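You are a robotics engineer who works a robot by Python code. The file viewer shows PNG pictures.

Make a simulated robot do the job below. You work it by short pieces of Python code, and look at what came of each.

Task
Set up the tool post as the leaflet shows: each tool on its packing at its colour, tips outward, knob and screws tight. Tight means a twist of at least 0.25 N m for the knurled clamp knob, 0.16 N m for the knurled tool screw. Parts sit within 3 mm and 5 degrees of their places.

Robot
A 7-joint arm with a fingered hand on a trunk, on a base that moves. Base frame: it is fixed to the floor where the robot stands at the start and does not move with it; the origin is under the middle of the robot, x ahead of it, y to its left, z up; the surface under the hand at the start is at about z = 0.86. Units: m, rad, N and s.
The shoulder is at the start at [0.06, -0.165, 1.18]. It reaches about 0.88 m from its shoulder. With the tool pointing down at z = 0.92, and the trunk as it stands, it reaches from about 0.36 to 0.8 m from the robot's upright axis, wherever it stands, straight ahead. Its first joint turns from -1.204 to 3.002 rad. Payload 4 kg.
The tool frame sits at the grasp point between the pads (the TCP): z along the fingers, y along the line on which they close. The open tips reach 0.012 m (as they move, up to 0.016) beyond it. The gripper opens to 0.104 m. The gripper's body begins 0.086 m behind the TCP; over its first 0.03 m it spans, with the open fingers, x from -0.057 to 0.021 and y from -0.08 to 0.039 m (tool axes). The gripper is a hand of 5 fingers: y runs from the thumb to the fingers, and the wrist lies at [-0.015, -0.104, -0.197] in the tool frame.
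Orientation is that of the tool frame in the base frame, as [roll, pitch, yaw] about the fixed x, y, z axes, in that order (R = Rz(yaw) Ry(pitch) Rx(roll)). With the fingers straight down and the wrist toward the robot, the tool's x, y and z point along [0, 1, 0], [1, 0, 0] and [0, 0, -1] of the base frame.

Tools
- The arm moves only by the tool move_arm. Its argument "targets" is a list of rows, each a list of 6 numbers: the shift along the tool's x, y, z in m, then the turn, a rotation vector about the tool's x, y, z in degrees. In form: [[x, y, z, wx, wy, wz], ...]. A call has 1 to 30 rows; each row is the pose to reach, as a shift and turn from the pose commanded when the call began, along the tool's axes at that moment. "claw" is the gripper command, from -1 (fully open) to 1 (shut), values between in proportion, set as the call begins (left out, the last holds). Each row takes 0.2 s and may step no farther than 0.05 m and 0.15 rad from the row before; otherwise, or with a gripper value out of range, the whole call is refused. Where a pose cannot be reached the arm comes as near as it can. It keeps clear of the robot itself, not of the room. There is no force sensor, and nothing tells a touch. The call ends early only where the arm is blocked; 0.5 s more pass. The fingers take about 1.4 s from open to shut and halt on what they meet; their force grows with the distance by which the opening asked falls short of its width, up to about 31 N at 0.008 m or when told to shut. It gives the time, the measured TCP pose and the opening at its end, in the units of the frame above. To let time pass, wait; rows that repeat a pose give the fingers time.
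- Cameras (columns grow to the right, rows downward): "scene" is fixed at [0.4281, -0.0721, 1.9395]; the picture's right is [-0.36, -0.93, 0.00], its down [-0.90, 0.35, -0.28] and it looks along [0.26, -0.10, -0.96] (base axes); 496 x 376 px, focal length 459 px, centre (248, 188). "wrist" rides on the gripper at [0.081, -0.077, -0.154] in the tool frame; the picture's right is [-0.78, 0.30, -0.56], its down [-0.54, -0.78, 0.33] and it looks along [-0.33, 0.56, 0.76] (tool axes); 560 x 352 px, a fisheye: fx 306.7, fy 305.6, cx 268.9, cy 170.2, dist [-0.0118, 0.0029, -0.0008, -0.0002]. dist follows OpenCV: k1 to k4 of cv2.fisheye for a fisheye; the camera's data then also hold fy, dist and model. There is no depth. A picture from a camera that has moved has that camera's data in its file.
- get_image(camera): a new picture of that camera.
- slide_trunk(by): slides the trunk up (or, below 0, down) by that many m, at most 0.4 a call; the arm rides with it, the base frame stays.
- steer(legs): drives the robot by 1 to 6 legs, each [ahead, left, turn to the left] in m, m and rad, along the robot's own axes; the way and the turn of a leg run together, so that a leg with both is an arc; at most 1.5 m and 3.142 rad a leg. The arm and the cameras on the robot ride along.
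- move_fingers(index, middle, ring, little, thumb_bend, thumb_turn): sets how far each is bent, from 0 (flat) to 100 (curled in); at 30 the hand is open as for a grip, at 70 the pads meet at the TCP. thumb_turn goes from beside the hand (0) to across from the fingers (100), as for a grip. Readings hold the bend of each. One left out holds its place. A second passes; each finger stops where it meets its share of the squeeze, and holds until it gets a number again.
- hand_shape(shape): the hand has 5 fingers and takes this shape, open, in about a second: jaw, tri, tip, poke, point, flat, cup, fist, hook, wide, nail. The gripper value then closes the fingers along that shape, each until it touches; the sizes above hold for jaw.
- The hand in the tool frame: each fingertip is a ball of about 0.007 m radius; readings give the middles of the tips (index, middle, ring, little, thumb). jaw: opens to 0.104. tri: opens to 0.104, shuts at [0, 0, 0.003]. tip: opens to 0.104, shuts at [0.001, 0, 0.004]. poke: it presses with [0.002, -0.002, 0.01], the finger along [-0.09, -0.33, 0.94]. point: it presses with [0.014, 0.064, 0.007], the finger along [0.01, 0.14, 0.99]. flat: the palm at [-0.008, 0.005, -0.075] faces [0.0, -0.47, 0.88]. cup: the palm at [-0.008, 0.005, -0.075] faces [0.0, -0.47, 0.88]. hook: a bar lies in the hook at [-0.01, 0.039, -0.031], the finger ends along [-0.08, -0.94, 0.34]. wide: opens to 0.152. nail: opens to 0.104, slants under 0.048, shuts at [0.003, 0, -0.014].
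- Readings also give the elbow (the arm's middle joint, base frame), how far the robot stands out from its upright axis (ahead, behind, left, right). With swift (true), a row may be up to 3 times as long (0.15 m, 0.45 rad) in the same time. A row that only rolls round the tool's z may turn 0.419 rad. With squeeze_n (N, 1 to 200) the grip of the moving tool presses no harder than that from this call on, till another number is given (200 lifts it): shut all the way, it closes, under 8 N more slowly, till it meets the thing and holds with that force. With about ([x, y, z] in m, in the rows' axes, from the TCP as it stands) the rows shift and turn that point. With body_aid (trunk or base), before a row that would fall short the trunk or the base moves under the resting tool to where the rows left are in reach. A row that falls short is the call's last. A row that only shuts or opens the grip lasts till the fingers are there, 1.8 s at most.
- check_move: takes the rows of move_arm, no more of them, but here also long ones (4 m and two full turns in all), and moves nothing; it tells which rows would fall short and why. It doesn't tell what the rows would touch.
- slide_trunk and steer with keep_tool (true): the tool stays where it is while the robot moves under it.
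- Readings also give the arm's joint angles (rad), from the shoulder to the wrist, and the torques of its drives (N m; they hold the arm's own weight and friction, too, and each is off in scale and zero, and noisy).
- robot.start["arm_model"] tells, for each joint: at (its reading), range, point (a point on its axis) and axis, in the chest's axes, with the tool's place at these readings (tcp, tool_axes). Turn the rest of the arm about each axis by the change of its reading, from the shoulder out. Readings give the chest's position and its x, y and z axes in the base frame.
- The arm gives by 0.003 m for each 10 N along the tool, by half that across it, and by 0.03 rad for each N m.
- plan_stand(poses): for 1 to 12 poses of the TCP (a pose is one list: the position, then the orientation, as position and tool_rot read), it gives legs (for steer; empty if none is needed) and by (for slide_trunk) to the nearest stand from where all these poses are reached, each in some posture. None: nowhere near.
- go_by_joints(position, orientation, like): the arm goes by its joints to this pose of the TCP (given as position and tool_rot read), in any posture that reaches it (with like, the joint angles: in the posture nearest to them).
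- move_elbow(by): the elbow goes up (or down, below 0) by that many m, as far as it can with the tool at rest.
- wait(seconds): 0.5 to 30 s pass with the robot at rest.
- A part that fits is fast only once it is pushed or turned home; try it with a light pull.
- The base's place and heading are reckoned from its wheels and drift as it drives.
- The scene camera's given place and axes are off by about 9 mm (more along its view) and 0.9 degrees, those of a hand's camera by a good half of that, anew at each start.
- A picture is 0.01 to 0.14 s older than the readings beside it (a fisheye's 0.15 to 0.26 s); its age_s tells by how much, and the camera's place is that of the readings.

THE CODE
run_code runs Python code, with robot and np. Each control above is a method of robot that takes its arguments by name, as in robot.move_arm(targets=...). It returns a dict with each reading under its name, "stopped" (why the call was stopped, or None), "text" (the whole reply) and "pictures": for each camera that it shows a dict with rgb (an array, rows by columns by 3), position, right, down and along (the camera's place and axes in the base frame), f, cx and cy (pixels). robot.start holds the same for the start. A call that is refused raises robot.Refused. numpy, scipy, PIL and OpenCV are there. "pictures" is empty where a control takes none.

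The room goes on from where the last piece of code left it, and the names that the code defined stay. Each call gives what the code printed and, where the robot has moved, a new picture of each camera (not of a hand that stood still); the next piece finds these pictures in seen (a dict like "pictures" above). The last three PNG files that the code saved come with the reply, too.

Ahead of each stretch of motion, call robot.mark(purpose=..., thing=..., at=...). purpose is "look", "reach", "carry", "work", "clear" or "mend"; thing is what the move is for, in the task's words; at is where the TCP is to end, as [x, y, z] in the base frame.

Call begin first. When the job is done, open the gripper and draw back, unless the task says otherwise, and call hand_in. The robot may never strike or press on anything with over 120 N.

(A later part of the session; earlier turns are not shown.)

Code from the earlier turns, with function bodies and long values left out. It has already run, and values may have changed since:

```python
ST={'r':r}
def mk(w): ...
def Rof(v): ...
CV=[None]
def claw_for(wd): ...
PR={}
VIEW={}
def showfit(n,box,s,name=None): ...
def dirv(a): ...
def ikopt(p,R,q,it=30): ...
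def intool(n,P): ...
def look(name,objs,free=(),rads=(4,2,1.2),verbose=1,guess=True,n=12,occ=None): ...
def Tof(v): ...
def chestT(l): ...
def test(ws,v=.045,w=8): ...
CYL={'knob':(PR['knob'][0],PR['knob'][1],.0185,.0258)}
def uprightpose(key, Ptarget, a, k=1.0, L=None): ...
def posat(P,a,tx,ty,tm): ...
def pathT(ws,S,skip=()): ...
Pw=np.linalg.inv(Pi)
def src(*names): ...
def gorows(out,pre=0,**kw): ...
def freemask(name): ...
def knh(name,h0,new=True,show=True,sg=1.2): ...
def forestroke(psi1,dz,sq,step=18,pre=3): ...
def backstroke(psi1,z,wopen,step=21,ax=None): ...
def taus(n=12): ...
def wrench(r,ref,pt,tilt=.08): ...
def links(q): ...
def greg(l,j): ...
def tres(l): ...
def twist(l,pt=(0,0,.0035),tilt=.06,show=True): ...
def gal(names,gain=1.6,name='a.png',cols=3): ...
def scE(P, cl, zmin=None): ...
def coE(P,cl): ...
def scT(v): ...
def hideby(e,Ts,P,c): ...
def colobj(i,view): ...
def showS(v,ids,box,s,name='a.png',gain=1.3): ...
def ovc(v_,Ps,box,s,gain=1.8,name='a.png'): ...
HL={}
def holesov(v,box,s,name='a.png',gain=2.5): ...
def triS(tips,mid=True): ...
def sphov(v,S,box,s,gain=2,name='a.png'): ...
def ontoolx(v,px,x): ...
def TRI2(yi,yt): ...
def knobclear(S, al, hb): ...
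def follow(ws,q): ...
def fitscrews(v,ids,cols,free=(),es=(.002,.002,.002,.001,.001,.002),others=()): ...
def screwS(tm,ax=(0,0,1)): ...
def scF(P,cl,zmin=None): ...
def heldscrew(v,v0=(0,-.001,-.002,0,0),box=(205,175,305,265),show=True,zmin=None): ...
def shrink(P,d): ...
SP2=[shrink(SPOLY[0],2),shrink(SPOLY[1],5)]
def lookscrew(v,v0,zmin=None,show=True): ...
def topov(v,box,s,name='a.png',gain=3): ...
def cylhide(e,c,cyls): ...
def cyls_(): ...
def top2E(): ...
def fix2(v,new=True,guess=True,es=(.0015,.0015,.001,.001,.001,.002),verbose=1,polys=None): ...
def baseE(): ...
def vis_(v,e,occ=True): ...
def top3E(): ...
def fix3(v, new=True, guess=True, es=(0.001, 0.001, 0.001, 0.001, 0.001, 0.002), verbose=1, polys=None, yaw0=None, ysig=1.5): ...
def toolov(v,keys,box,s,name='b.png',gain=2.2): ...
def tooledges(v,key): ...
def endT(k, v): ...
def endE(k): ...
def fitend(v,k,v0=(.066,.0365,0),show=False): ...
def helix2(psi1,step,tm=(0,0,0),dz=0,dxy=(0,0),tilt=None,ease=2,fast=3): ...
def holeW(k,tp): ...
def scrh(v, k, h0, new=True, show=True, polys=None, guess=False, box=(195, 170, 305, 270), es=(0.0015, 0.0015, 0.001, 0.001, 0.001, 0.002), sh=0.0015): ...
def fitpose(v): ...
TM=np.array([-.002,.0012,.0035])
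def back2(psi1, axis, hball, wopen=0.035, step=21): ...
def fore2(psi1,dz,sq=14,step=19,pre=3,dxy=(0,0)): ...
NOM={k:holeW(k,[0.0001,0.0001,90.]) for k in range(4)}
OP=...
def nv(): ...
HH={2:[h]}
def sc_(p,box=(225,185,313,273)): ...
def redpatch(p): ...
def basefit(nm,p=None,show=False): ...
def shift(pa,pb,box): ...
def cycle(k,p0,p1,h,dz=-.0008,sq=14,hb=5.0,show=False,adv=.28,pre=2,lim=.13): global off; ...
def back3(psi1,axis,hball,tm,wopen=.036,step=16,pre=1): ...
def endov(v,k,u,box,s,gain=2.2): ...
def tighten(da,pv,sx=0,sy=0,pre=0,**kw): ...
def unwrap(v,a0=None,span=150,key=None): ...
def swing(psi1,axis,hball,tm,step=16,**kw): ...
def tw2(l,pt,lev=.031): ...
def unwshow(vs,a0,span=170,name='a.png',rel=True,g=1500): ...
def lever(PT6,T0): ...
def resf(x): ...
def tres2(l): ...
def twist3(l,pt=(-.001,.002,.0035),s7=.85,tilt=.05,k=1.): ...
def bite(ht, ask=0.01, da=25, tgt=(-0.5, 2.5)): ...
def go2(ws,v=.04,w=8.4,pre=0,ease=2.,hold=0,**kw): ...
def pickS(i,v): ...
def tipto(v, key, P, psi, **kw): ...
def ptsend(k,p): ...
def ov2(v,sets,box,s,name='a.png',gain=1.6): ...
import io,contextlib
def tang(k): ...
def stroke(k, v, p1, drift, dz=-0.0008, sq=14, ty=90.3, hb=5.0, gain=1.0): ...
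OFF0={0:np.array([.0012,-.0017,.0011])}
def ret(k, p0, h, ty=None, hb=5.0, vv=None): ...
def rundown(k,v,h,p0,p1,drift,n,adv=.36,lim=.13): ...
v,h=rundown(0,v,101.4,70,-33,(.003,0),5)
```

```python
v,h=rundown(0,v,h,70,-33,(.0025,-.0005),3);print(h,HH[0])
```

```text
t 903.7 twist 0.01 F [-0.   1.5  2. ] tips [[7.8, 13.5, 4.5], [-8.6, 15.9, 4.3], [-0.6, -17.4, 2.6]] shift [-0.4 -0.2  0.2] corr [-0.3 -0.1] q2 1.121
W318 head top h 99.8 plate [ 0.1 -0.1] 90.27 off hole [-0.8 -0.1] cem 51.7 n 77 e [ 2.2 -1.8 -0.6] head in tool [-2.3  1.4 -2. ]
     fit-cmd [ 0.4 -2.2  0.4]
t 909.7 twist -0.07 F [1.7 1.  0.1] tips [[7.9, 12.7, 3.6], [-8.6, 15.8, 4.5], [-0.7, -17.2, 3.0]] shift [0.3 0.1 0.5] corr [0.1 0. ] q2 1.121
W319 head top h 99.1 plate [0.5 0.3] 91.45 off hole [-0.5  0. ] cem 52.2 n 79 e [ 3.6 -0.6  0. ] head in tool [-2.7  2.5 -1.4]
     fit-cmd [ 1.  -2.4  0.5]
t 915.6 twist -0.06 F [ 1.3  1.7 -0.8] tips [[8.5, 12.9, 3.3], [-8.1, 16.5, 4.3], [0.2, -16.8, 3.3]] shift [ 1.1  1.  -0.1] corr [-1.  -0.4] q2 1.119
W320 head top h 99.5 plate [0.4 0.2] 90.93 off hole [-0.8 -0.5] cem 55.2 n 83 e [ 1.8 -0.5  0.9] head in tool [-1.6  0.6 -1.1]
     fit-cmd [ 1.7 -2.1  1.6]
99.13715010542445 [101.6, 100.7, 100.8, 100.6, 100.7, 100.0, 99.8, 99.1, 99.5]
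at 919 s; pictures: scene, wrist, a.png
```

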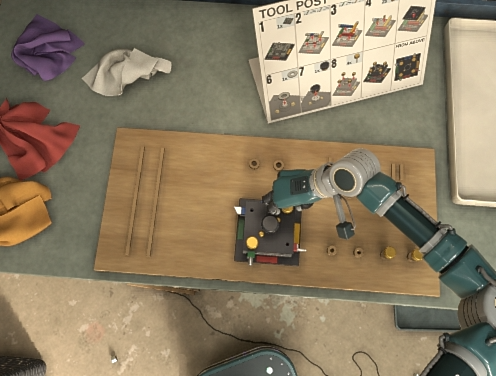

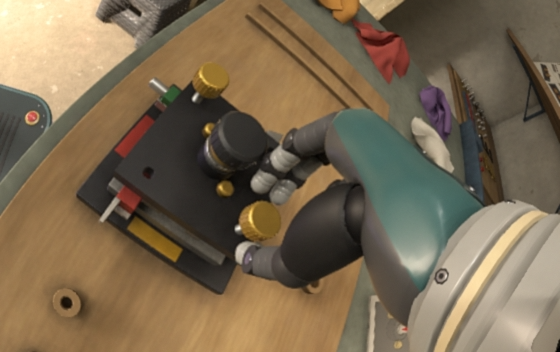

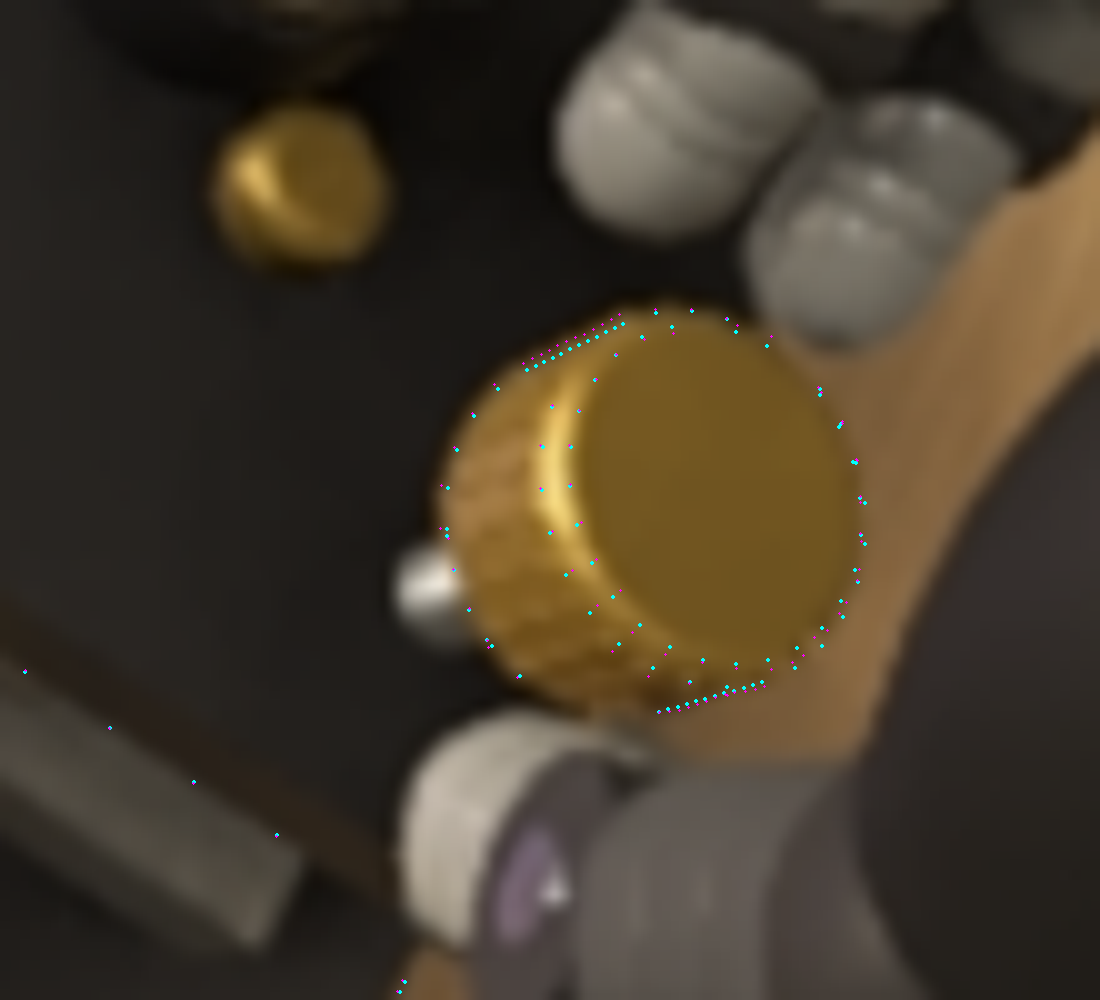

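```python
def stroke(k,v,p1,drift,dz=-.0006,sq=14,ty=90.3,hb=5.0,gain=1.,ask=None,step=19):
    c=CV[0].copy();fp=fitpose(v);head=PR['sh'+v].copy();P=fp[:3]+Rof(fp)@TM;d=head-P;d[2]=np.clip(d[2]-hb/1000,-.001,.001)
    v1=c.copy();v1[:3]+=d*[.8,.8,.5]
    corr=(holeW(k,[.0001,.0001,ty])-holeW(k,PR['tp'+v]))[:2];corr=gain*tang(k)*(corr@tang(k))
    CV[0]=v1;out=helix2(p1,step,TM,dz=dz,dxy=np.array(drift)+corr,fast=1);CV[0]=c
    robot.mark(purpose='work',thing='knurled tool screw',at=[float(x) for x in out[-1][:3]])
    kw=dict(claw=1,squeeze_n=sq) if ask is None else dict(claw=claw_for(ask),squeeze_n=200)
    with contextlib.redirect_stdout(io.StringIO()) as f: r=gorows(np.r_[[v1]*2,out],swift=True,**kw)
    if 'short' in f.getvalue() or r['stopped']: print(f.getvalue());raise Exception('stopped')
    w=twist3(r,pt=TM)[0];tp=(np.array(r['fingertips'])[[0,1,4]]*1000).round(1).tolist()
    print('t',r['t'],'twist %.2f'%w[5],'F',w[:3].round(1),'w',r['width'],'tips',tp,'shift',(d*1000).round(1),'corr',(corr*1000).round(1),'q2',r['joint angles'][1])
    return w,tp
def rundown(k,v,h,p0,p1,drift,n,adv=.29,lim=.12,ask=None,hb=5.3):
    for i in range(n):
        w,tp_=stroke(k,v,p1,drift,gain=.7,ask=ask,hb=hb)
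        if w[5]>lim or tp_[2][0]<-3.2: print('SEATED?');return None,h
        v,h2=ret(k,p0,h-adv,ty=90.3,hb=hb);h=.7*(h-adv)+.3*h2
    return v,h
v,h=rundown(0,v,h,70,-33,(.0025,-.0005),2,ask=.014);print(h,HH[0])
```

```text
t 922.2 twist 0.04 F [-2.   3.1 -1.5] w 0.017 tips [[8.4, 12.6, 2.7], [-9.2, 15.9, 4.5], [-0.2, -16.0, 1.9]] shift [-0.5 -0.4 -0.7] corr [-0.6 -0.3] q2 1.117
W321 head top h 98.8 plate [ 0.6 -0. ] 90.65 off hole [-0.7 -0.3] cem 54.5 n 80 e [ 2.9 -1.  -0.3] head in tool [-1.6  0.2 -2.2]
     fit-cmd [ 2.  -1.7  0.5]
t 927.8 twist 0.14 F [4.7 3.5 0.8] w 0.0181 tips [[8.7, 14.0, 3.4], [-8.6, 14.6, 3.1], [-6.1, -16.8, 2.4]] shift [-0.7 -0.8  0.4] corr [-0.4 -0.2] q2 1.124
SEATED?
98.8266935806892 [101.6, 100.7, 100.8, 100.6, 100.7, 100.0, 99.8, 99.1, 99.5, 98.8]
at 928 s; pictures: scene, wrist, a.png
```

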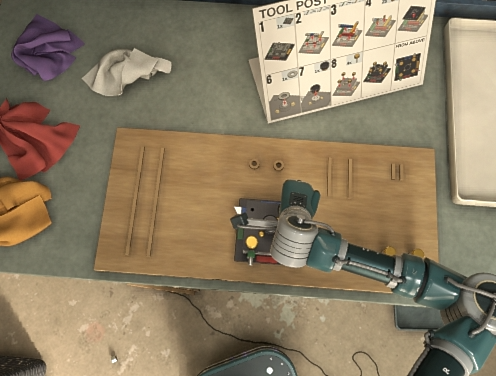

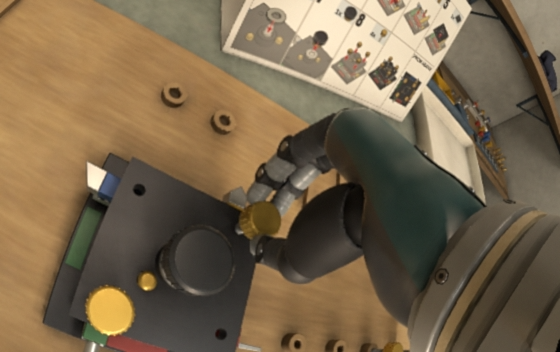

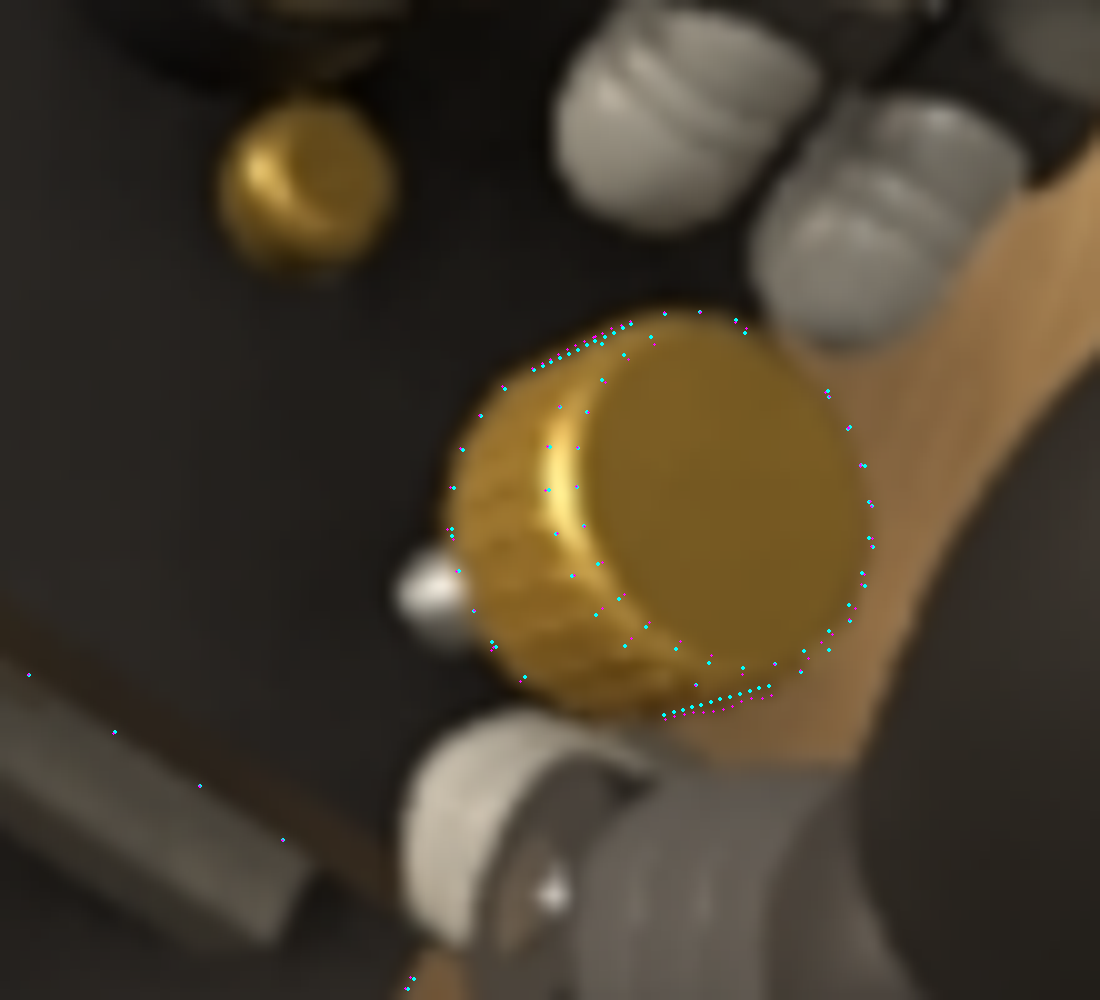

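```python
v=nv();h=scrh(v,0,97.8,polys=SP2,guess=False,show=False);o1=(fitpose(v)-CV[0])[:3];print(o1*1000)
o=.6*OFF0[0]+.4*np.array([-.001,-.0015,.0006])
r=back3(38,HL[0][:2]-o[:2],98.2-5.8-o[2]*1000,(-.0005,.0025,.0035))
v=nv();h=scrh(v,0,98.,polys=OP,guess=False,es=(.002,.002,.0015,.001,.001,.002));print((fitpose(v)-CV[0])[:3]*1000)
```

```text
W322 head top h 97.0 plate [ 0.  -0.6] 88.63 off hole [ 0.2 -0.1] cem 39.0 n 58 e [ 2.1 -1.  -1. ] head in tool [-1.4  1.4 -1.1]
[-2.288  -2.4833  0.1987]
t 930.7 pose [0.6257, -0.2304, 0.9667, 37.7696, -0.0913, -0.0573] w 0.0354 stopped None | err mm [ 0.2 -1.3  2. ] [-0.23 -0.09 -0.06]
   q [0.946, 1.328, -1.141, 1.89, 1.487, -0.805, -0.183] tau [12.08, 4.97, 7.24, 3.5, 0.04, 1.03, -0.09] tips [0.0088, 0.0253, 0.0036] [0.0, -0.0259, 0.0026] chest z 1.2604
W323 head top h 97.8 plate [0.4 0.7] 91.97 off hole [-0.6  0.2] cem 47.8 n 69 e [ 2.9 -0.3 -0.5] head in tool [ 0.5  5.5 -1.5]
[ 2.0785 -1.8162  1.102 ]
at 931 s; pictures: scene, wrist, a.png
```

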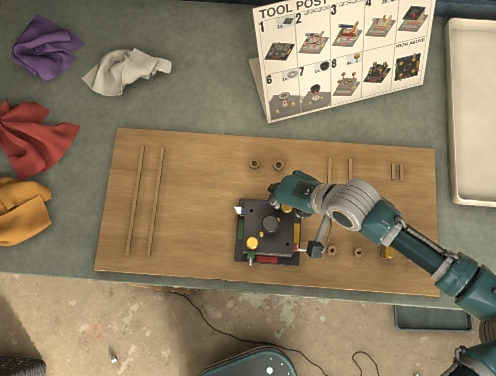

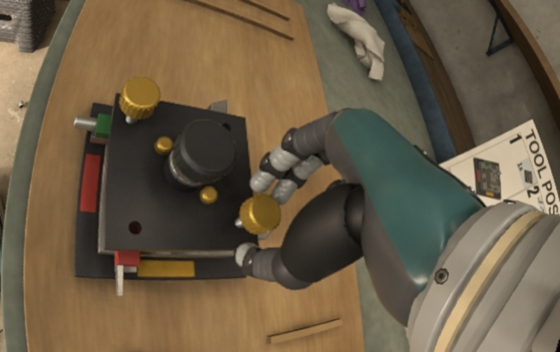

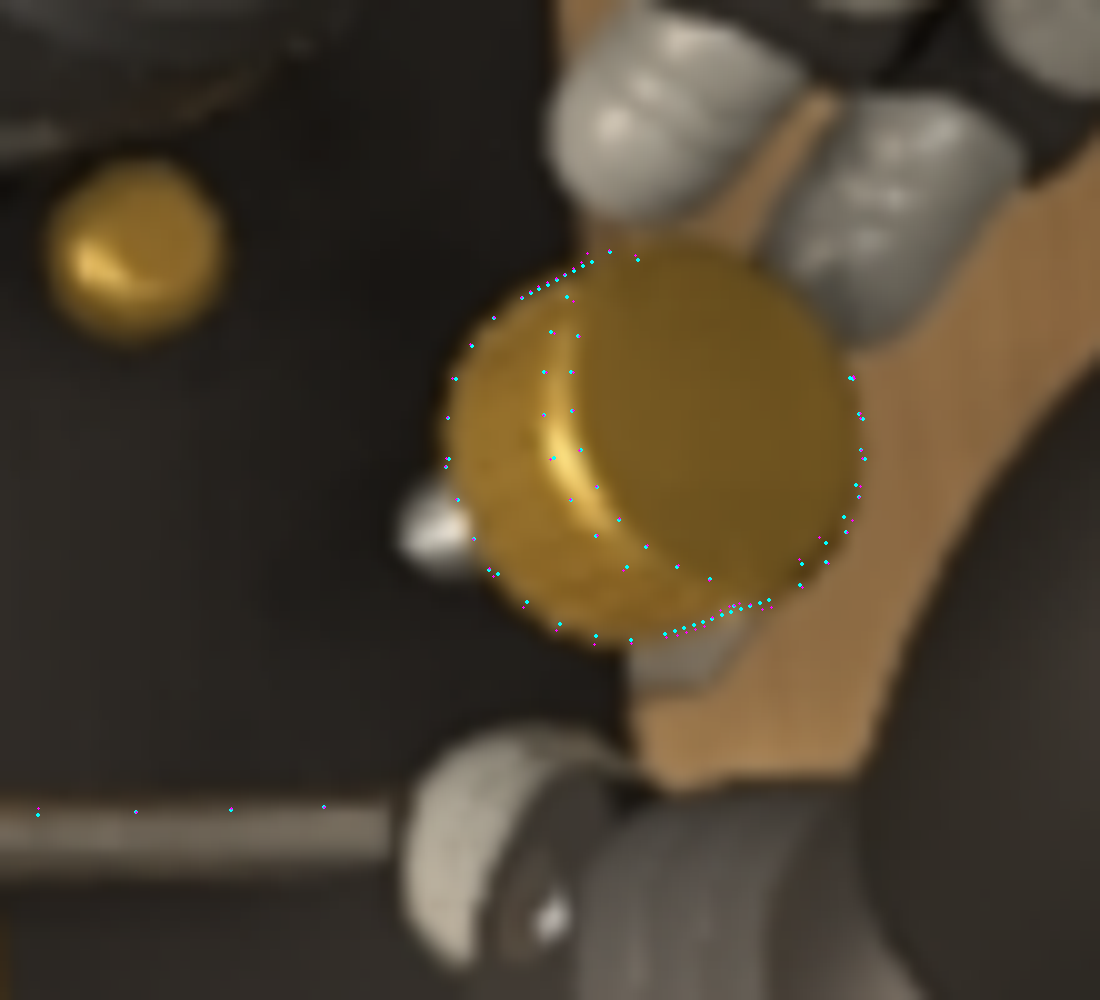

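```python
def bite(ht,ask=.010,da=25,tgt=(-.5,2.5,-2.6),dxy=(0,0)):
    a=CV[0][3];dx,dy=ht[0]-tgt[0],ht[1]-tgt[1]
    d=(dx*dirv(a+90)+dy*dirv(a))/1000
    v0=CV[0].copy();v1=v0.copy();v1[:2]+=d[:2];v1[2]-=np.clip(ht[2]-tgt[2],-1.5,1.5)/1000
    pv=np.array([tgt[0]/1000,tgt[1]/1000,.0035])
    CV[0]=v1;out=helix2(a-da,5,pv,dxy=dxy,ease=1,fast=1);CV[0]=v0
    out=np.r_[[v1]*4,out];robot.mark(purpose='work',thing='knurled tool screw',at=[float(x) for x in out[-1][:3]])
    r=gorows(out,claw=claw_for(ask),squeeze_n=200)
    w=twist3(r,pt=pv);print('T %.3f +- %.3f'%(w[0][5],w[2]),'F',w[0][:3].round(1),'tips',(np.array(r['fingertips'])[[0,1,4]]*1000).round(1).tolist())
    return pv
pv=bite((.7,5.0,-1.5),ask=.010,da=25)
v=nv();h=scrh(v,0,97.7,polys=SP2,guess=False)
```

```text
t 933.2 pose [0.6243, -0.2251, 0.9643, 13.0753, -0.1485, -0.1719] w 0.0155 stopped None | err mm [-2.2  0.4  0.7] [ 0.08 -0.15 -0.17]
   q [0.918, 1.319, -1.155, 2.033, 0.979, -0.878, 0.6] tau [14.05, 5.8, 8.07, 0.95, -0.92, 0.65, -0.04] tips [0.0104, 0.0097, 0.0036] [-0.0034, -0.0144, 0.0022] chest z 1.2633
T 0.267 +- 0.046 F [-4.1  2.3 -0.8] tips [[10.4, 9.7, 3.6], [-10.3, 16.2, 4.4], [-3.4, -14.4, 2.2]]
W324 head top h 97.5 plate [0.5 0.2] 89.62 off hole [-0.1  0.1] cem 28.3 n 43 e [ 3.  -1.   0.5] head in tool [-4.4  2.6 -3.7]
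at 933 s; pictures: scene, wrist, a.png
```

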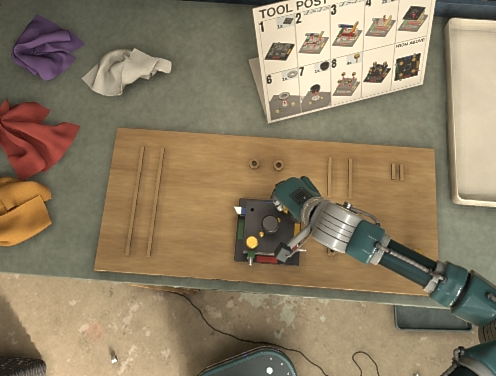

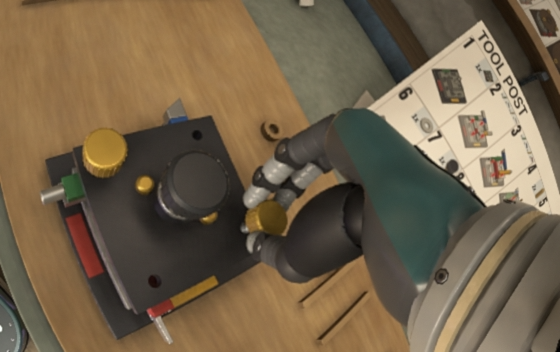

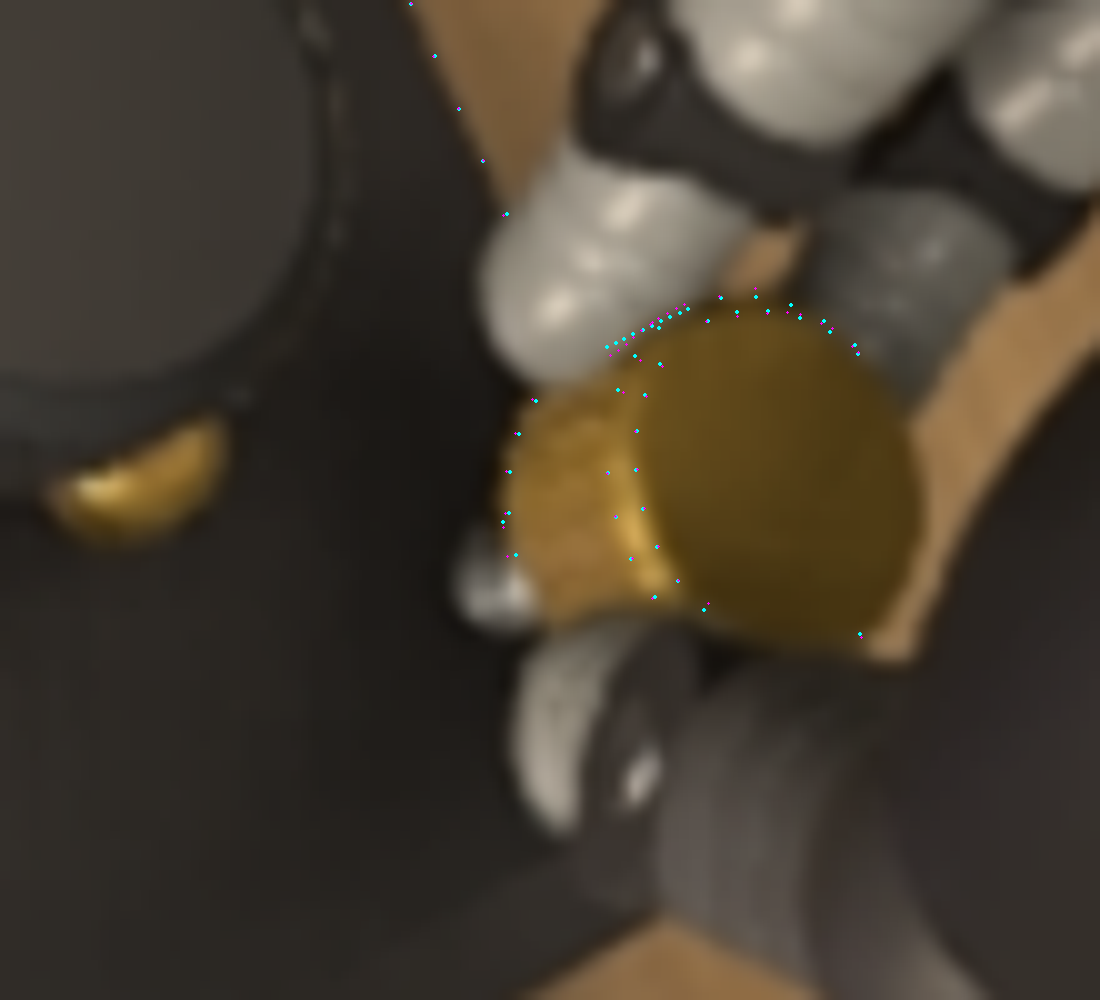

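```python
pv2=np.array([-.004,.0026,.0035])
w=tighten(7,pv2,sx=-.8);print(twist3(ST['r'],pt=pv2))
v=nv();h=scrh(v,0,97.6,polys=SP2,guess=True)
```

```text
t 933.9 pose [0.6245, -0.2247, 0.9642, 6.4291, 0.0913, 0.4011] w 0.0156 stopped None | err mm [-2.5  1.2  0.6] [0.43 0.09 0.4 ]
   q [0.906, 1.304, -1.145, 2.056, 0.89, -0.942, 0.766] tau [13.96, 6.44, 8.38, -0.5, -1.28, 0.3, -0.08] tips [0.0089, 0.0093, 0.0034] [-0.0029, -0.0159, 0.0014] chest z 1.2633
t 933.9 F tool [-5.2  3.8  0.6] tilt M [0.03 0.02] twist cw 0.232 +- 0.052 res [ 1.4 -1.1  0.9 -2.7  1.5 -0.5 -0.3] tips [[8.9, 9.3, 3.4], [-10.3, 16.2, 4.4], [-2.9, -15.9, 1.4]]
(array([-5.7559,  4.3047, -0.3049,  0.0063, -0.0005,  0.272 ]), array([-0.1183, -0.6485,  0.5225, -0.3453,  0.302 , -0.2603, -0.0725]), np.float64(0.045505754543892836))
W325 head top h 97.1 plate [ 0.6 -0.2] 89.1 off hole [-0.1 -0. ] cem 27.4 n 40 e [ 2.2 -1.7 -0.1] head in tool [-4.6  2.6 -3.5]
at 934 s; pictures: scene, wrist, a.png
```

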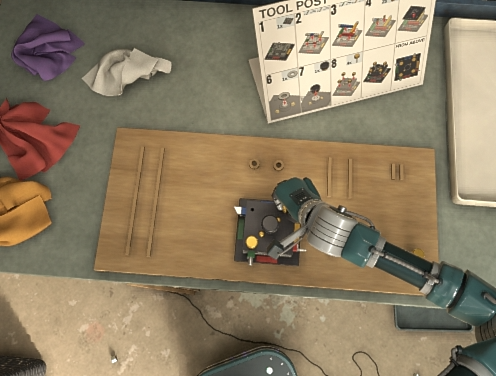

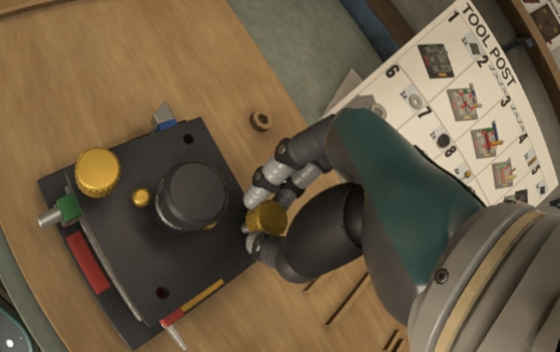

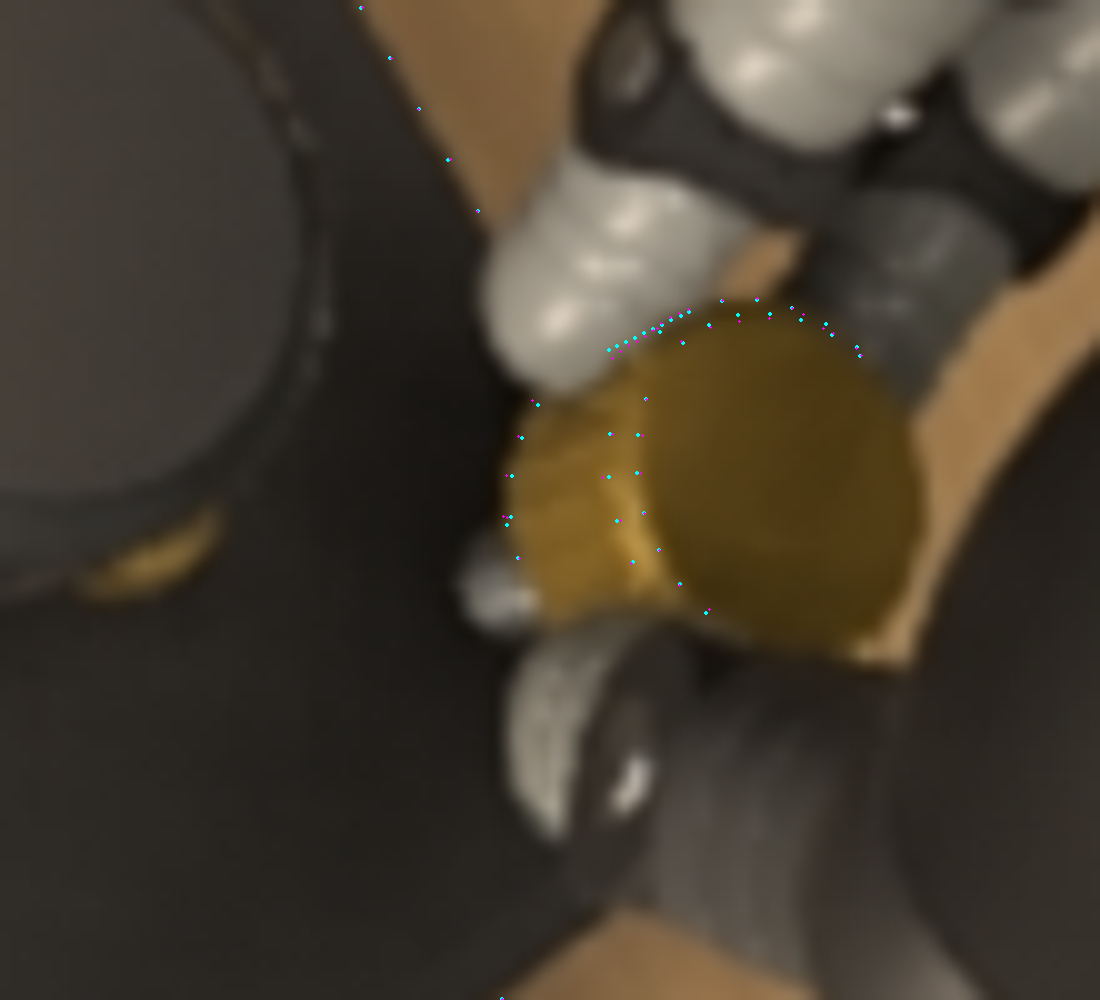

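```python
H=HL[0];CYL['i0']=(H[0],H[1],.0128,.098);H=holeW(2,PR['tp'+v]);CYL['i2']=(H[0],H[1],.0128,.098)
print([j['range'] for j in robot.start['arm_model']['joints']] if 'joints' in robot.start['arm_model'] else robot.start['arm_model'].keys())
c=CV[0].copy();P2=np.r_[PR['sc3'][:2],0];A3=133
hov=posat(P2+[0,0,.9185-.0035+.040],A3,0,0,TM)
ws=[(c[:3]+[0,0,.002],c[3]),(c[:3]+[-.002,0,.034],c[3]+25),((.575,-.29,1.015),85),(np.array(hov[0])+[.012,.012,.024],A3-5),hov]
pathT(ws,TRI2(31,31))
q=np.array(ST['r']['joint angles']);Ci=np.linalg.inv(chestT(ST['r']))
Q=follow(ws,q);print(Q[::3].round(2),Q[-1].round(2));test(ws,.04,8.4)
```

```text
dict_keys(['at', 'range', 'point', 'axis', 'slides', 'tcp', 'tool_axes'])
{'i0': (9.3, 0.03, 21), 'top': (21.9, 0.0, 42), 'knob': (23.5, 0.2, 0), 'pinA': (28.6, 0.0, 42), 's3': (30.3, 0.99, 21), 'boss': (31.5, 0.0, 42)}
[[ 0.88  1.3  -1.1   2.04  0.91 -0.94  0.72  0.  ]
 [ 0.81  1.32 -0.96  1.99  1.2  -0.89  0.27  0.  ]
 [ 0.68  1.32 -0.74  1.9   1.54 -0.96 -0.28  0.  ]
 [ 0.49  1.26 -0.45  1.78  1.74 -1.19 -0.75  0.  ]
 [ 0.5   1.2  -0.37  1.66  1.83 -1.46 -1.1   0.  ]
 [ 0.59  1.27 -0.52  1.57  1.96 -1.6  -1.45  0.  ]
 [ 0.66  1.36 -0.69  1.51  2.03 -1.72 -1.82  0.  ]
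 [ 0.77  1.43 -0.91  1.48  2.01 -1.81 -2.18  0.  ]
 [ 0.87  1.45 -1.1   1.46  1.98 -1.79 -2.35  0.  ]] [ 0.87  1.45 -1.1   1.46  1.98 -1.79 -2.35  0.  ]
18 every row is in reach
fingertips at the last pose, as now bent (base frame): [[0.442, -0.412, 0.957], [0.452, -0.394, 0.956], [0.477, -0.399, 1.026], [0.486, -0.391, 1.031], [0.469, -0.423, 0.958]]
at 934 s; pictures: scene, wrist
```

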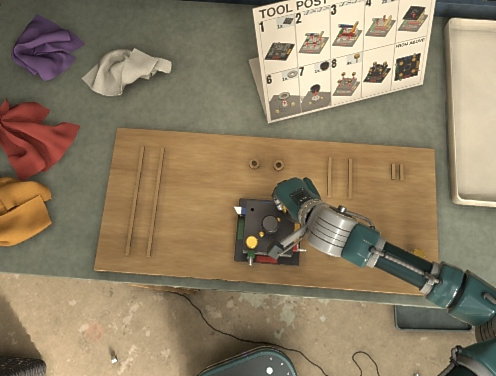

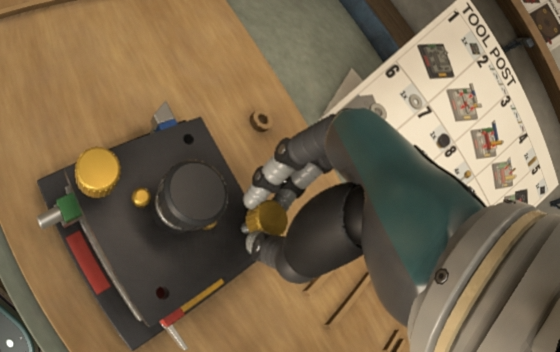

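```python
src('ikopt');print(np.array(robot.start['arm_model']['range']).round(2))
def ssq(pose,q0,n=200):
    Tt=Ci@Tof(mk(pose));q,e,ps=ikopt(Tt[:3,3],Tt[:3,:3],np.array(q0),n);return q.round(2),round(e,4)
q0=[0.925,1.443,-1.148,1.588,2.072,-1.627,-2.016]
for i,As in((2,[120]),(3,[125,133,140,150,160]),(4,[135,145,155,165,175])):
    for A in As:
        for z in(.9585,.9185):
            print(i,A,z,*ssq(posat(np.r_[PR['sc%d'%i][:2],z-.0035],A,0,0,TM),q0))
```

```text
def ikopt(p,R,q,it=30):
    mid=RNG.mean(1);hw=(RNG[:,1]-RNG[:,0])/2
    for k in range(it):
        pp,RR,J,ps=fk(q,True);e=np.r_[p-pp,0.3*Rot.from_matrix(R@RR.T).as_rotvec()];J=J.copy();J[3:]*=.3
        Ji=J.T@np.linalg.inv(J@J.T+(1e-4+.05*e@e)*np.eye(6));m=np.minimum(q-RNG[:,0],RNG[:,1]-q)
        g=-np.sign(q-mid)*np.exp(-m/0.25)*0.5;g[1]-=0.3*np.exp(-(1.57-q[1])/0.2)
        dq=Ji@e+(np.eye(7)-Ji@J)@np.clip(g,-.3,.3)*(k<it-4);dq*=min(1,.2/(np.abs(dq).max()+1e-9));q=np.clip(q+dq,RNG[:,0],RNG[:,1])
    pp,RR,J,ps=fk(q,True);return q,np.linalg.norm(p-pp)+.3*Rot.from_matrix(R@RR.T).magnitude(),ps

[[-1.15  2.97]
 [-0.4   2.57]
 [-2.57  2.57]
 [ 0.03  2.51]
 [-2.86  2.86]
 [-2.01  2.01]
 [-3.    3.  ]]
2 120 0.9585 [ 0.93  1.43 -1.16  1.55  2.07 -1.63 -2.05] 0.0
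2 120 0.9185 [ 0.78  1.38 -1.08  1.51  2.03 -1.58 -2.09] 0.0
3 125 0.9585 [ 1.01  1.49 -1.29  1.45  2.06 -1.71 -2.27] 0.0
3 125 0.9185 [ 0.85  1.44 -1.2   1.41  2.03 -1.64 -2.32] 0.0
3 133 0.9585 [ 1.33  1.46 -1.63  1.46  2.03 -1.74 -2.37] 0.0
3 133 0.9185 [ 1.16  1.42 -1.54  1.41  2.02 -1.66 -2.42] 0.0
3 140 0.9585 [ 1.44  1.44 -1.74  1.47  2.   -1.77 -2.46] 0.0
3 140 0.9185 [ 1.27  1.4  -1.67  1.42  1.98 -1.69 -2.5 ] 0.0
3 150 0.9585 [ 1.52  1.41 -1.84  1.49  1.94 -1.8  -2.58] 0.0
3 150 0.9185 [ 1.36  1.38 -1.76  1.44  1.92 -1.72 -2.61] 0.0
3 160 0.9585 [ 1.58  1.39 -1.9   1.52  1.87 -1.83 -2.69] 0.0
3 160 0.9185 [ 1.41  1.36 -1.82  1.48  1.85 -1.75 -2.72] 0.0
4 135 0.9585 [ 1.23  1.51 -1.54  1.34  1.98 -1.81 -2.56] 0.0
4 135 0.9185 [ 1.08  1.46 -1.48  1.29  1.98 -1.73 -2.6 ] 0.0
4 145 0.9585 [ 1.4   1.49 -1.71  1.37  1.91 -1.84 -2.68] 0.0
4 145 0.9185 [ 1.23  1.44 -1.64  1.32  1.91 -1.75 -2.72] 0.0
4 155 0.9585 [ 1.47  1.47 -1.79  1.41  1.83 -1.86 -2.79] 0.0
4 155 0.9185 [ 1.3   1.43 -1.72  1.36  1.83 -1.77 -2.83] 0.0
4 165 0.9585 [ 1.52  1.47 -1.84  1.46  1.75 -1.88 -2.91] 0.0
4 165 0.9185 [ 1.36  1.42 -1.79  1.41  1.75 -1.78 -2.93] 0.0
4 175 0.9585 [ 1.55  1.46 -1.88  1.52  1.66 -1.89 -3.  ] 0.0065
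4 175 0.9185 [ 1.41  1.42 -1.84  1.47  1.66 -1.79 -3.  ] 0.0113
at 934 s; pictures: none, as the robot has not moved
```

```python
A3=140;hov=posat(P2+[0,0,.9185-.0035+.036],A3,0,0,TM)
ws=[(c[:3]+[0,0,.002],c[3]),(c[:3]+[-.002,0,.034],c[3]+25),((.575,-.29,1.005),92),(np.array(hov[0])+[.016,.014,.018],A3-5),hov]
pathT(ws,TRI2(31,31));Q=follow(ws,q);print(Q[:,1].max())
robot.mark(purpose='clear',thing='knurled tool screw',at=[float(x) for x in ws[1][0]])
v1=CV[0].copy();v1[:2]+=(-.002*dirv(c[3]+90))[:2]
r=gorows(np.array([CV[0],v1]),claw=claw_for(.044),squeeze_n=200)
robot.mark(purpose='reach',thing='knurled tool screw',at=[float(x) for x in hov[0]])
r=go2(ws[1:])
v=nv();look(v,[],guess=False);VIEW[v]['p']['polys']=OP
fitscrews(v,[3,4],[3,4]);showfit(v,(130,150,380,352),5,'a.png')
print(PR['e_'+v],intool(v,PR['sc3'][:3])*1000)
```

```text
{'i0': (9.3, 0.03, 21), 'knob': (21.8, 0.22, 0), 'top': (22.0, 0.0, 42), 's3': (26.9, 0.99, 21), 'pinA': (28.6, 0.0, 42), 'boss': (31.5, 0.0, 42)}
1.438023468299217
t 935.7 pose [0.6269, -0.23, 0.9639, 5.6841, -0.1485, -0.1146] w 0.0434 stopped None | err mm [-0.3 -2.1  0.3] [-0.32 -0.15 -0.11]
   q [0.904, 1.307, -1.143, 2.056, 0.878, -0.951, 0.778] tau [11.63, 4.99, 6.95, 3.77, -0.25, 0.86, -0.14] tips [0.0089, 0.029, 0.0041] [0.0, -0.0296, 0.0027] chest z 1.2646
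t 939.9 pose [0.4544, -0.4141, 0.9551, 139.8813, 0.0913, 0.0] w 0.0434 stopped None | err mm [-4.  -0.7  0.6] [-0.12  0.09  0.  ]
   q [0.824, 1.44, -1.054, 1.497, 1.916, -1.827, -2.407] tau [9.67, 7.62, 6.3, 1.61, 0.37, -0.7, -0.09] tips [0.0089, 0.029, 0.0041] [0.0, -0.0296, 0.0027] chest z 1.2644
(np.float64(95.5), array([-0.0006, -0.0003, -0.0003, -0.0001,  0.0001,  0.    ]))
e_W326 [-0.0006 -0.0006  0.0001  0.0001  0.0009 -0.0007] +- [0.0001 0.0002 0.0003 0.0017 0.0016 0.0014]
{'W326': (171, 0.37)} cost 96.7 0.6
[-0.0006 -0.0006  0.0001  0.0001  0.0009 -0.0007] [-4.8172  1.7698 33.4124]
at 940 s; pictures: scene, wrist, a.png
```

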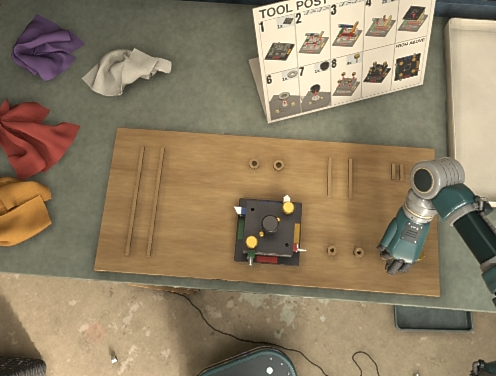

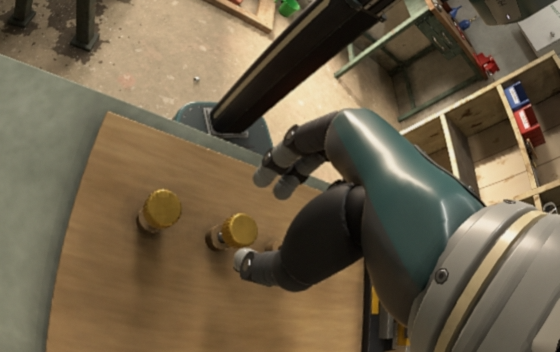

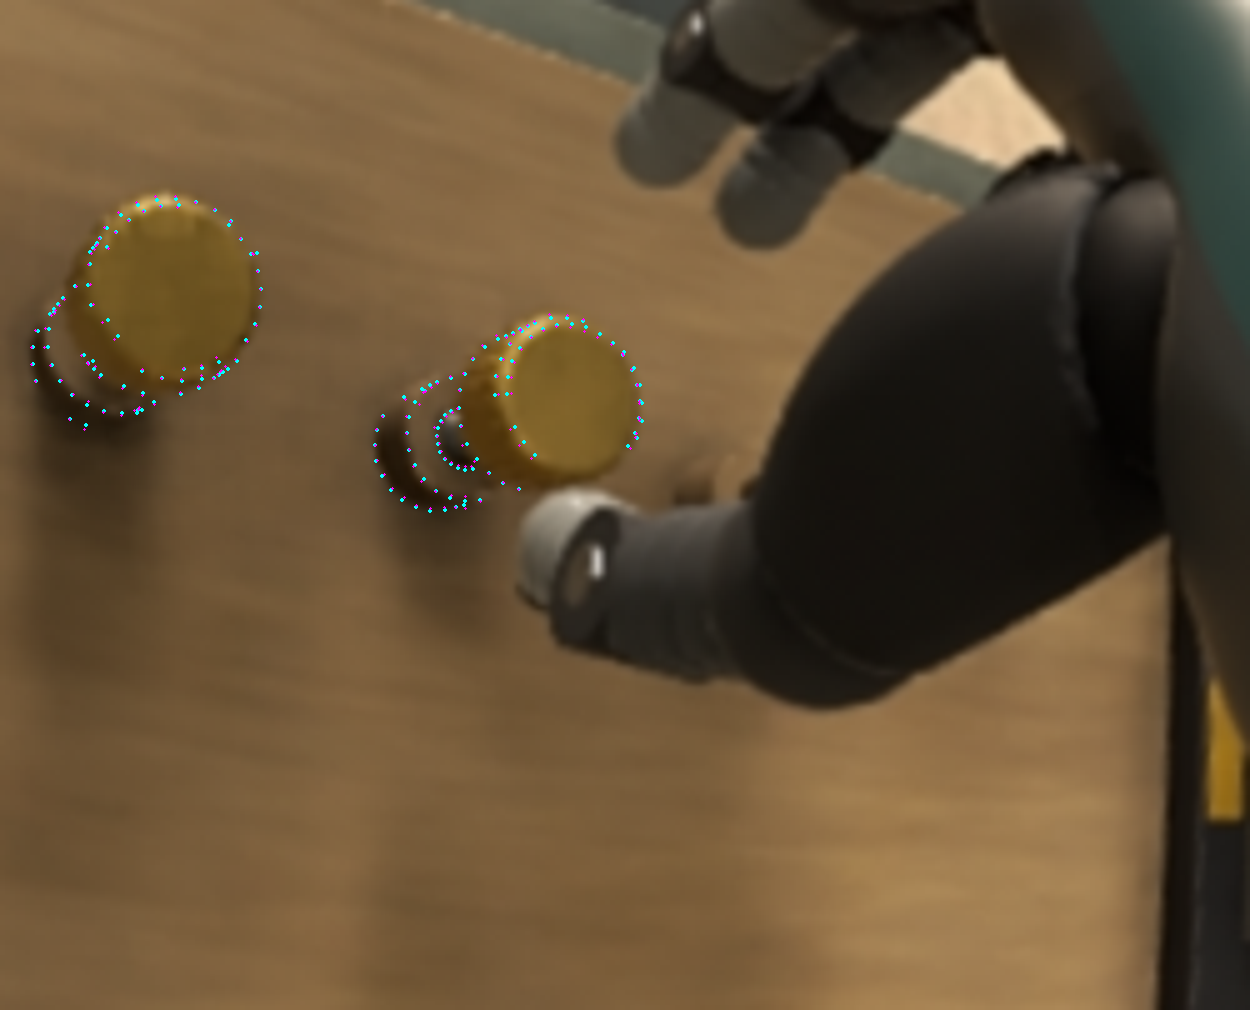

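```python
r=pickS(3,v)
v=nv();look(v,[],guess=True);VIEW[v]['p']['polys']=OP
fitscrews(v,[3,4],[3,4]);showfit(v,(130,150,380,352),5,'a.png')
print(PR['e_'+v],intool(v,PR['sc3'][:3])*1000)
```

```text
cmd [ 0.4597 -0.411   0.9185] fit-cmd [-1.3 -2.3  0. ]
t 942.1 pose [0.4568, -0.4126, 0.9187, 139.6522, 0.034, 0.1719] w 0.0434 stopped None | err mm [-2.9 -1.6  0.2] [-0.35  0.03  0.17]
   q [0.866, 1.408, -1.18, 1.461, 1.909, -1.747, -2.44] tau [10.75, 6.86, 6.36, 1.5, 0.37, -0.86, -0.1] tips [0.0089, 0.029, 0.0041] [0.0, -0.0296, 0.0027] chest z 1.2621
(np.float64(105.0), array([-0.0005, -0.0009, -0.001 ,  0.0001,  0.0008, -0.0007]))
e_W327 [-0.0004 -0.0009 -0.001   0.0015  0.002  -0.0004] +- [0.0001 0.0001 0.0002 0.0017 0.0015 0.0013]
{'W327': (170, 0.42)} cost 106.8 2.4
[-0.0004 -0.0009 -0.001   0.0015  0.002  -0.0004] [-2.4394  1.4601 -1.5232]
at 942 s; pictures: scene, wrist, a.png
```

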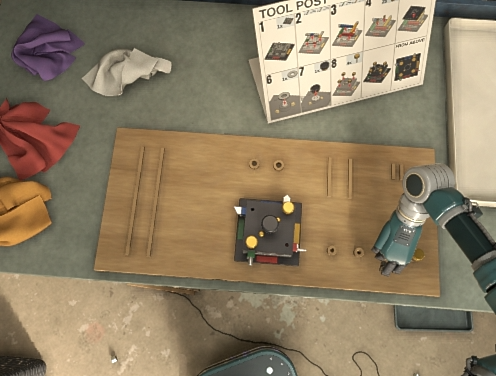

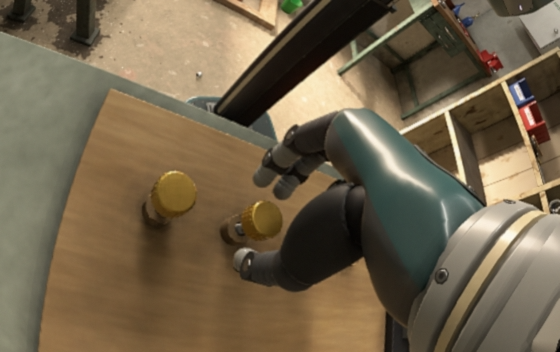

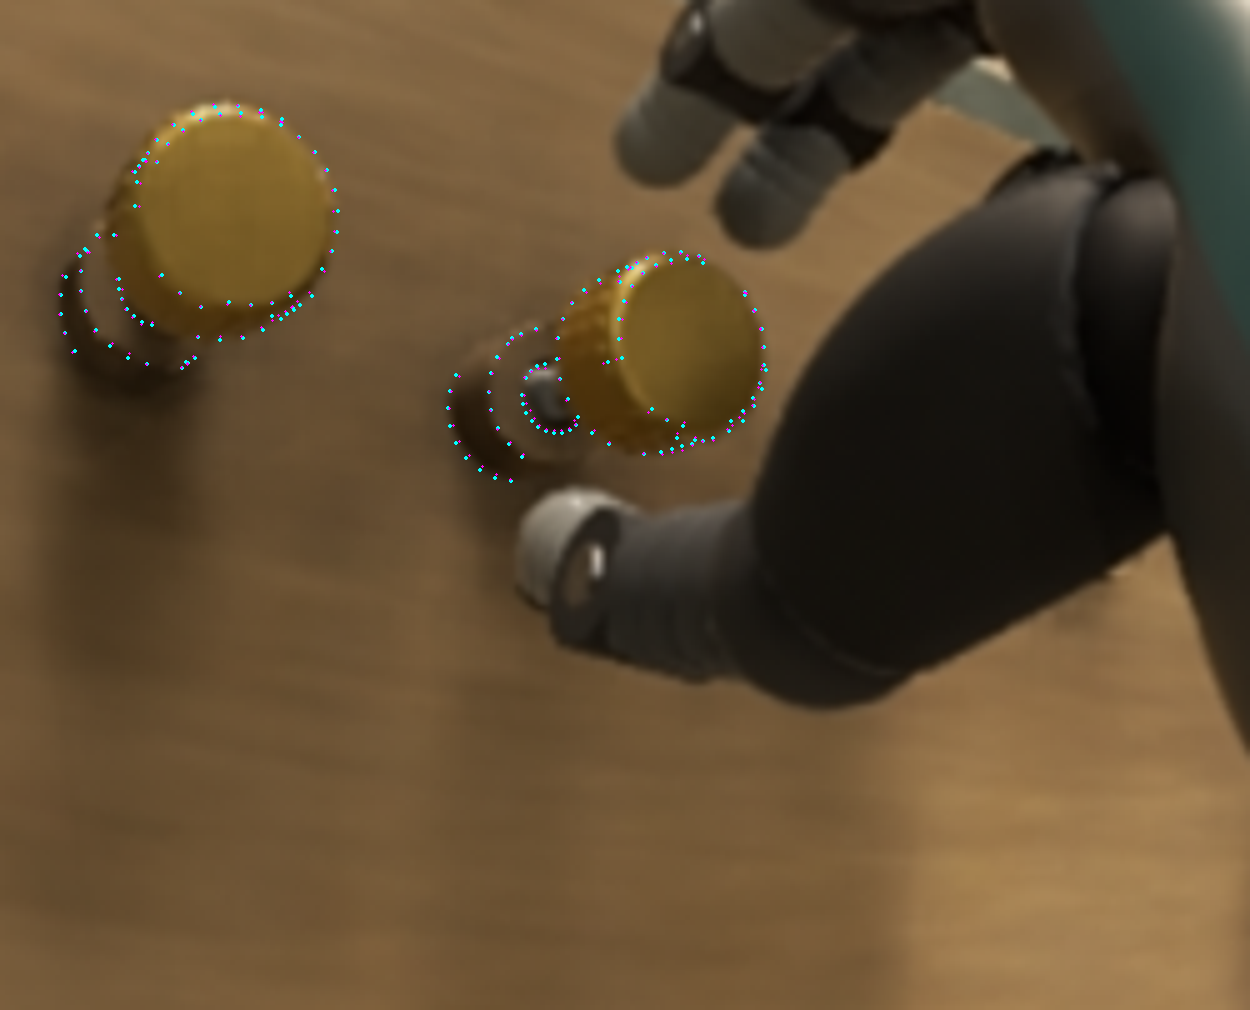

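```python
r=gorows(np.array([CV[0]]*5),claw=1,squeeze_n=16)
print((np.array(r['fingertips'])[[0,1,4]]*1000).round(1).tolist())
CYL.pop('s3')
v=nv();look(v,[],guess=True);VIEW[v]['p']['polys']=SP2
fitscrews(v,[4],[3,4]);key=heldscrew(v,(-.0022,.0015,-.0015,0,0));print(PR[key])
c=CV[0].copy();H=holeW(1,[.0001,.0001,89.5]);print(H)
hv=uprightpose(key,H+[0,0,.010],160,0.,L=PR['SS'][0]);print(hv)
ws=[(c[:3]+[0,0,.026],c[3]),(c[:3]+[.05,.04,.072],c[3]+3),((.615,-.255,1.034),154),(np.array(hv[0])+[-.003,-.018,.04],159),(np.array(hv[0])+[0,-.001,.012],160),hv]
S=np.r_[TRI2(17,17),screwS(np.array([-.002,0,.0493]))];pathT(ws,S)
q=np.array(ST['r']['joint angles']);Ci=np.linalg.inv(chestT(ST['r']))
Q=follow(ws,q);print(Q[::3].round(2),Q[-1].round(2));test(ws,.04,8.4)
```

```text
t 944.5 pose [0.4573, -0.4125, 0.9187, 139.6522, 0.034, 0.1719] w 0.0147 stopped None | err mm [-2.4 -1.5  0.2] [-0.35  0.03  0.17]
   q [0.867, 1.407, -1.18, 1.459, 1.909, -1.749, -2.438] tau [10.52, 7.28, 6.15, 2.15, 0.4, -0.74, -0.13] tips [0.0092, 0.0117, 0.0039] [-0.0008, -0.017, 0.0031] chest z 1.2621
[[9.2, 11.7, 3.9], [-9.1, 16.0, 4.1], [-0.8, -17.0, 3.1]]
(np.float64(59.2), array([-0.0008, -0.001 , -0.0015,  0.0012,  0.0021, -0.0008]))
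e_W328 [-0.0001 -0.0017 -0.0001  0.0017  0.0022  0.0025] +- [0.0001 0.0002 0.0004 0.0018 0.0016 0.0016]
{'W328': (109, 0.42)} cost 68.1 4.7
(np.float64(40.7), array([-0.0034,  0.0016, -0.0016,  1.1373,  1.4763]))
hsW328 [-0.0041  0.0019 -0.0009  1.4208  2.473 ] +- [0.0003 0.0004 0.0007 0.2903 0.254 ]
e_W328 [-0.     -0.0019  0.0001  0.002   0.0019  0.0023] +- [0.0001 0.0002 0.0004 0.0018 0.0016 0.0015]
{'W328': (163, 0.31)} cost 75.9 6.5
tip in tool [-1.9  0.7 49.8] post [ -33.3 -275.2    1.1]
[-0.0041  0.0019 -0.0009  1.4208  2.473 ]
[ 0.6586 -0.1554  0.9313]
(array([ 0.6586, -0.1575,  0.9911]), 160, np.float64(-0.0), np.float64(-0.0))
{'co3': (-4.0, 0.0, 79), 'board': (0.5, 0.0, 79), 'table': (9.5, 0.0, 79), 'top': (10.7, 0.99, 79), 'knob': (12.8, 0.99, 2), 'i0': (15.9, 0.75, 79)}
[[ 0.92  1.4  -1.24  1.44  1.92 -1.75 -2.46  0.  ]
 [ 1.18  1.4  -1.42  1.47  1.96 -1.81 -2.4   0.  ]
 [ 1.56  1.29 -1.77  1.46  2.04 -1.82 -2.35  0.  ]
 [ 1.72  1.14 -1.95  1.42  2.13 -1.79 -2.34  0.  ]
 [ 1.75  0.98 -1.97  1.34  2.19 -1.8  -2.34  0.  ]
 [ 1.74  0.82 -1.97  1.24  2.23 -1.81 -2.34  0.  ]
 [ 1.7   0.67 -1.94  1.15  2.25 -1.81 -2.34  0.  ]
 [ 1.62  0.6  -1.91  1.11  2.21 -1.77 -2.35  0.  ]] [ 1.61  0.6  -1.9   1.11  2.2  -1.77 -2.35  0.  ]
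13 every row is in reach
fingertips at the last pose, as now bent (base frame): [[0.643, -0.162, 0.988], [0.646, -0.144, 0.988], [0.67, -0.136, 1.057], [0.676, -0.125, 1.062], [0.673, -0.164, 0.989]]
at 948 s; pictures: scene, wrist, a.png
```

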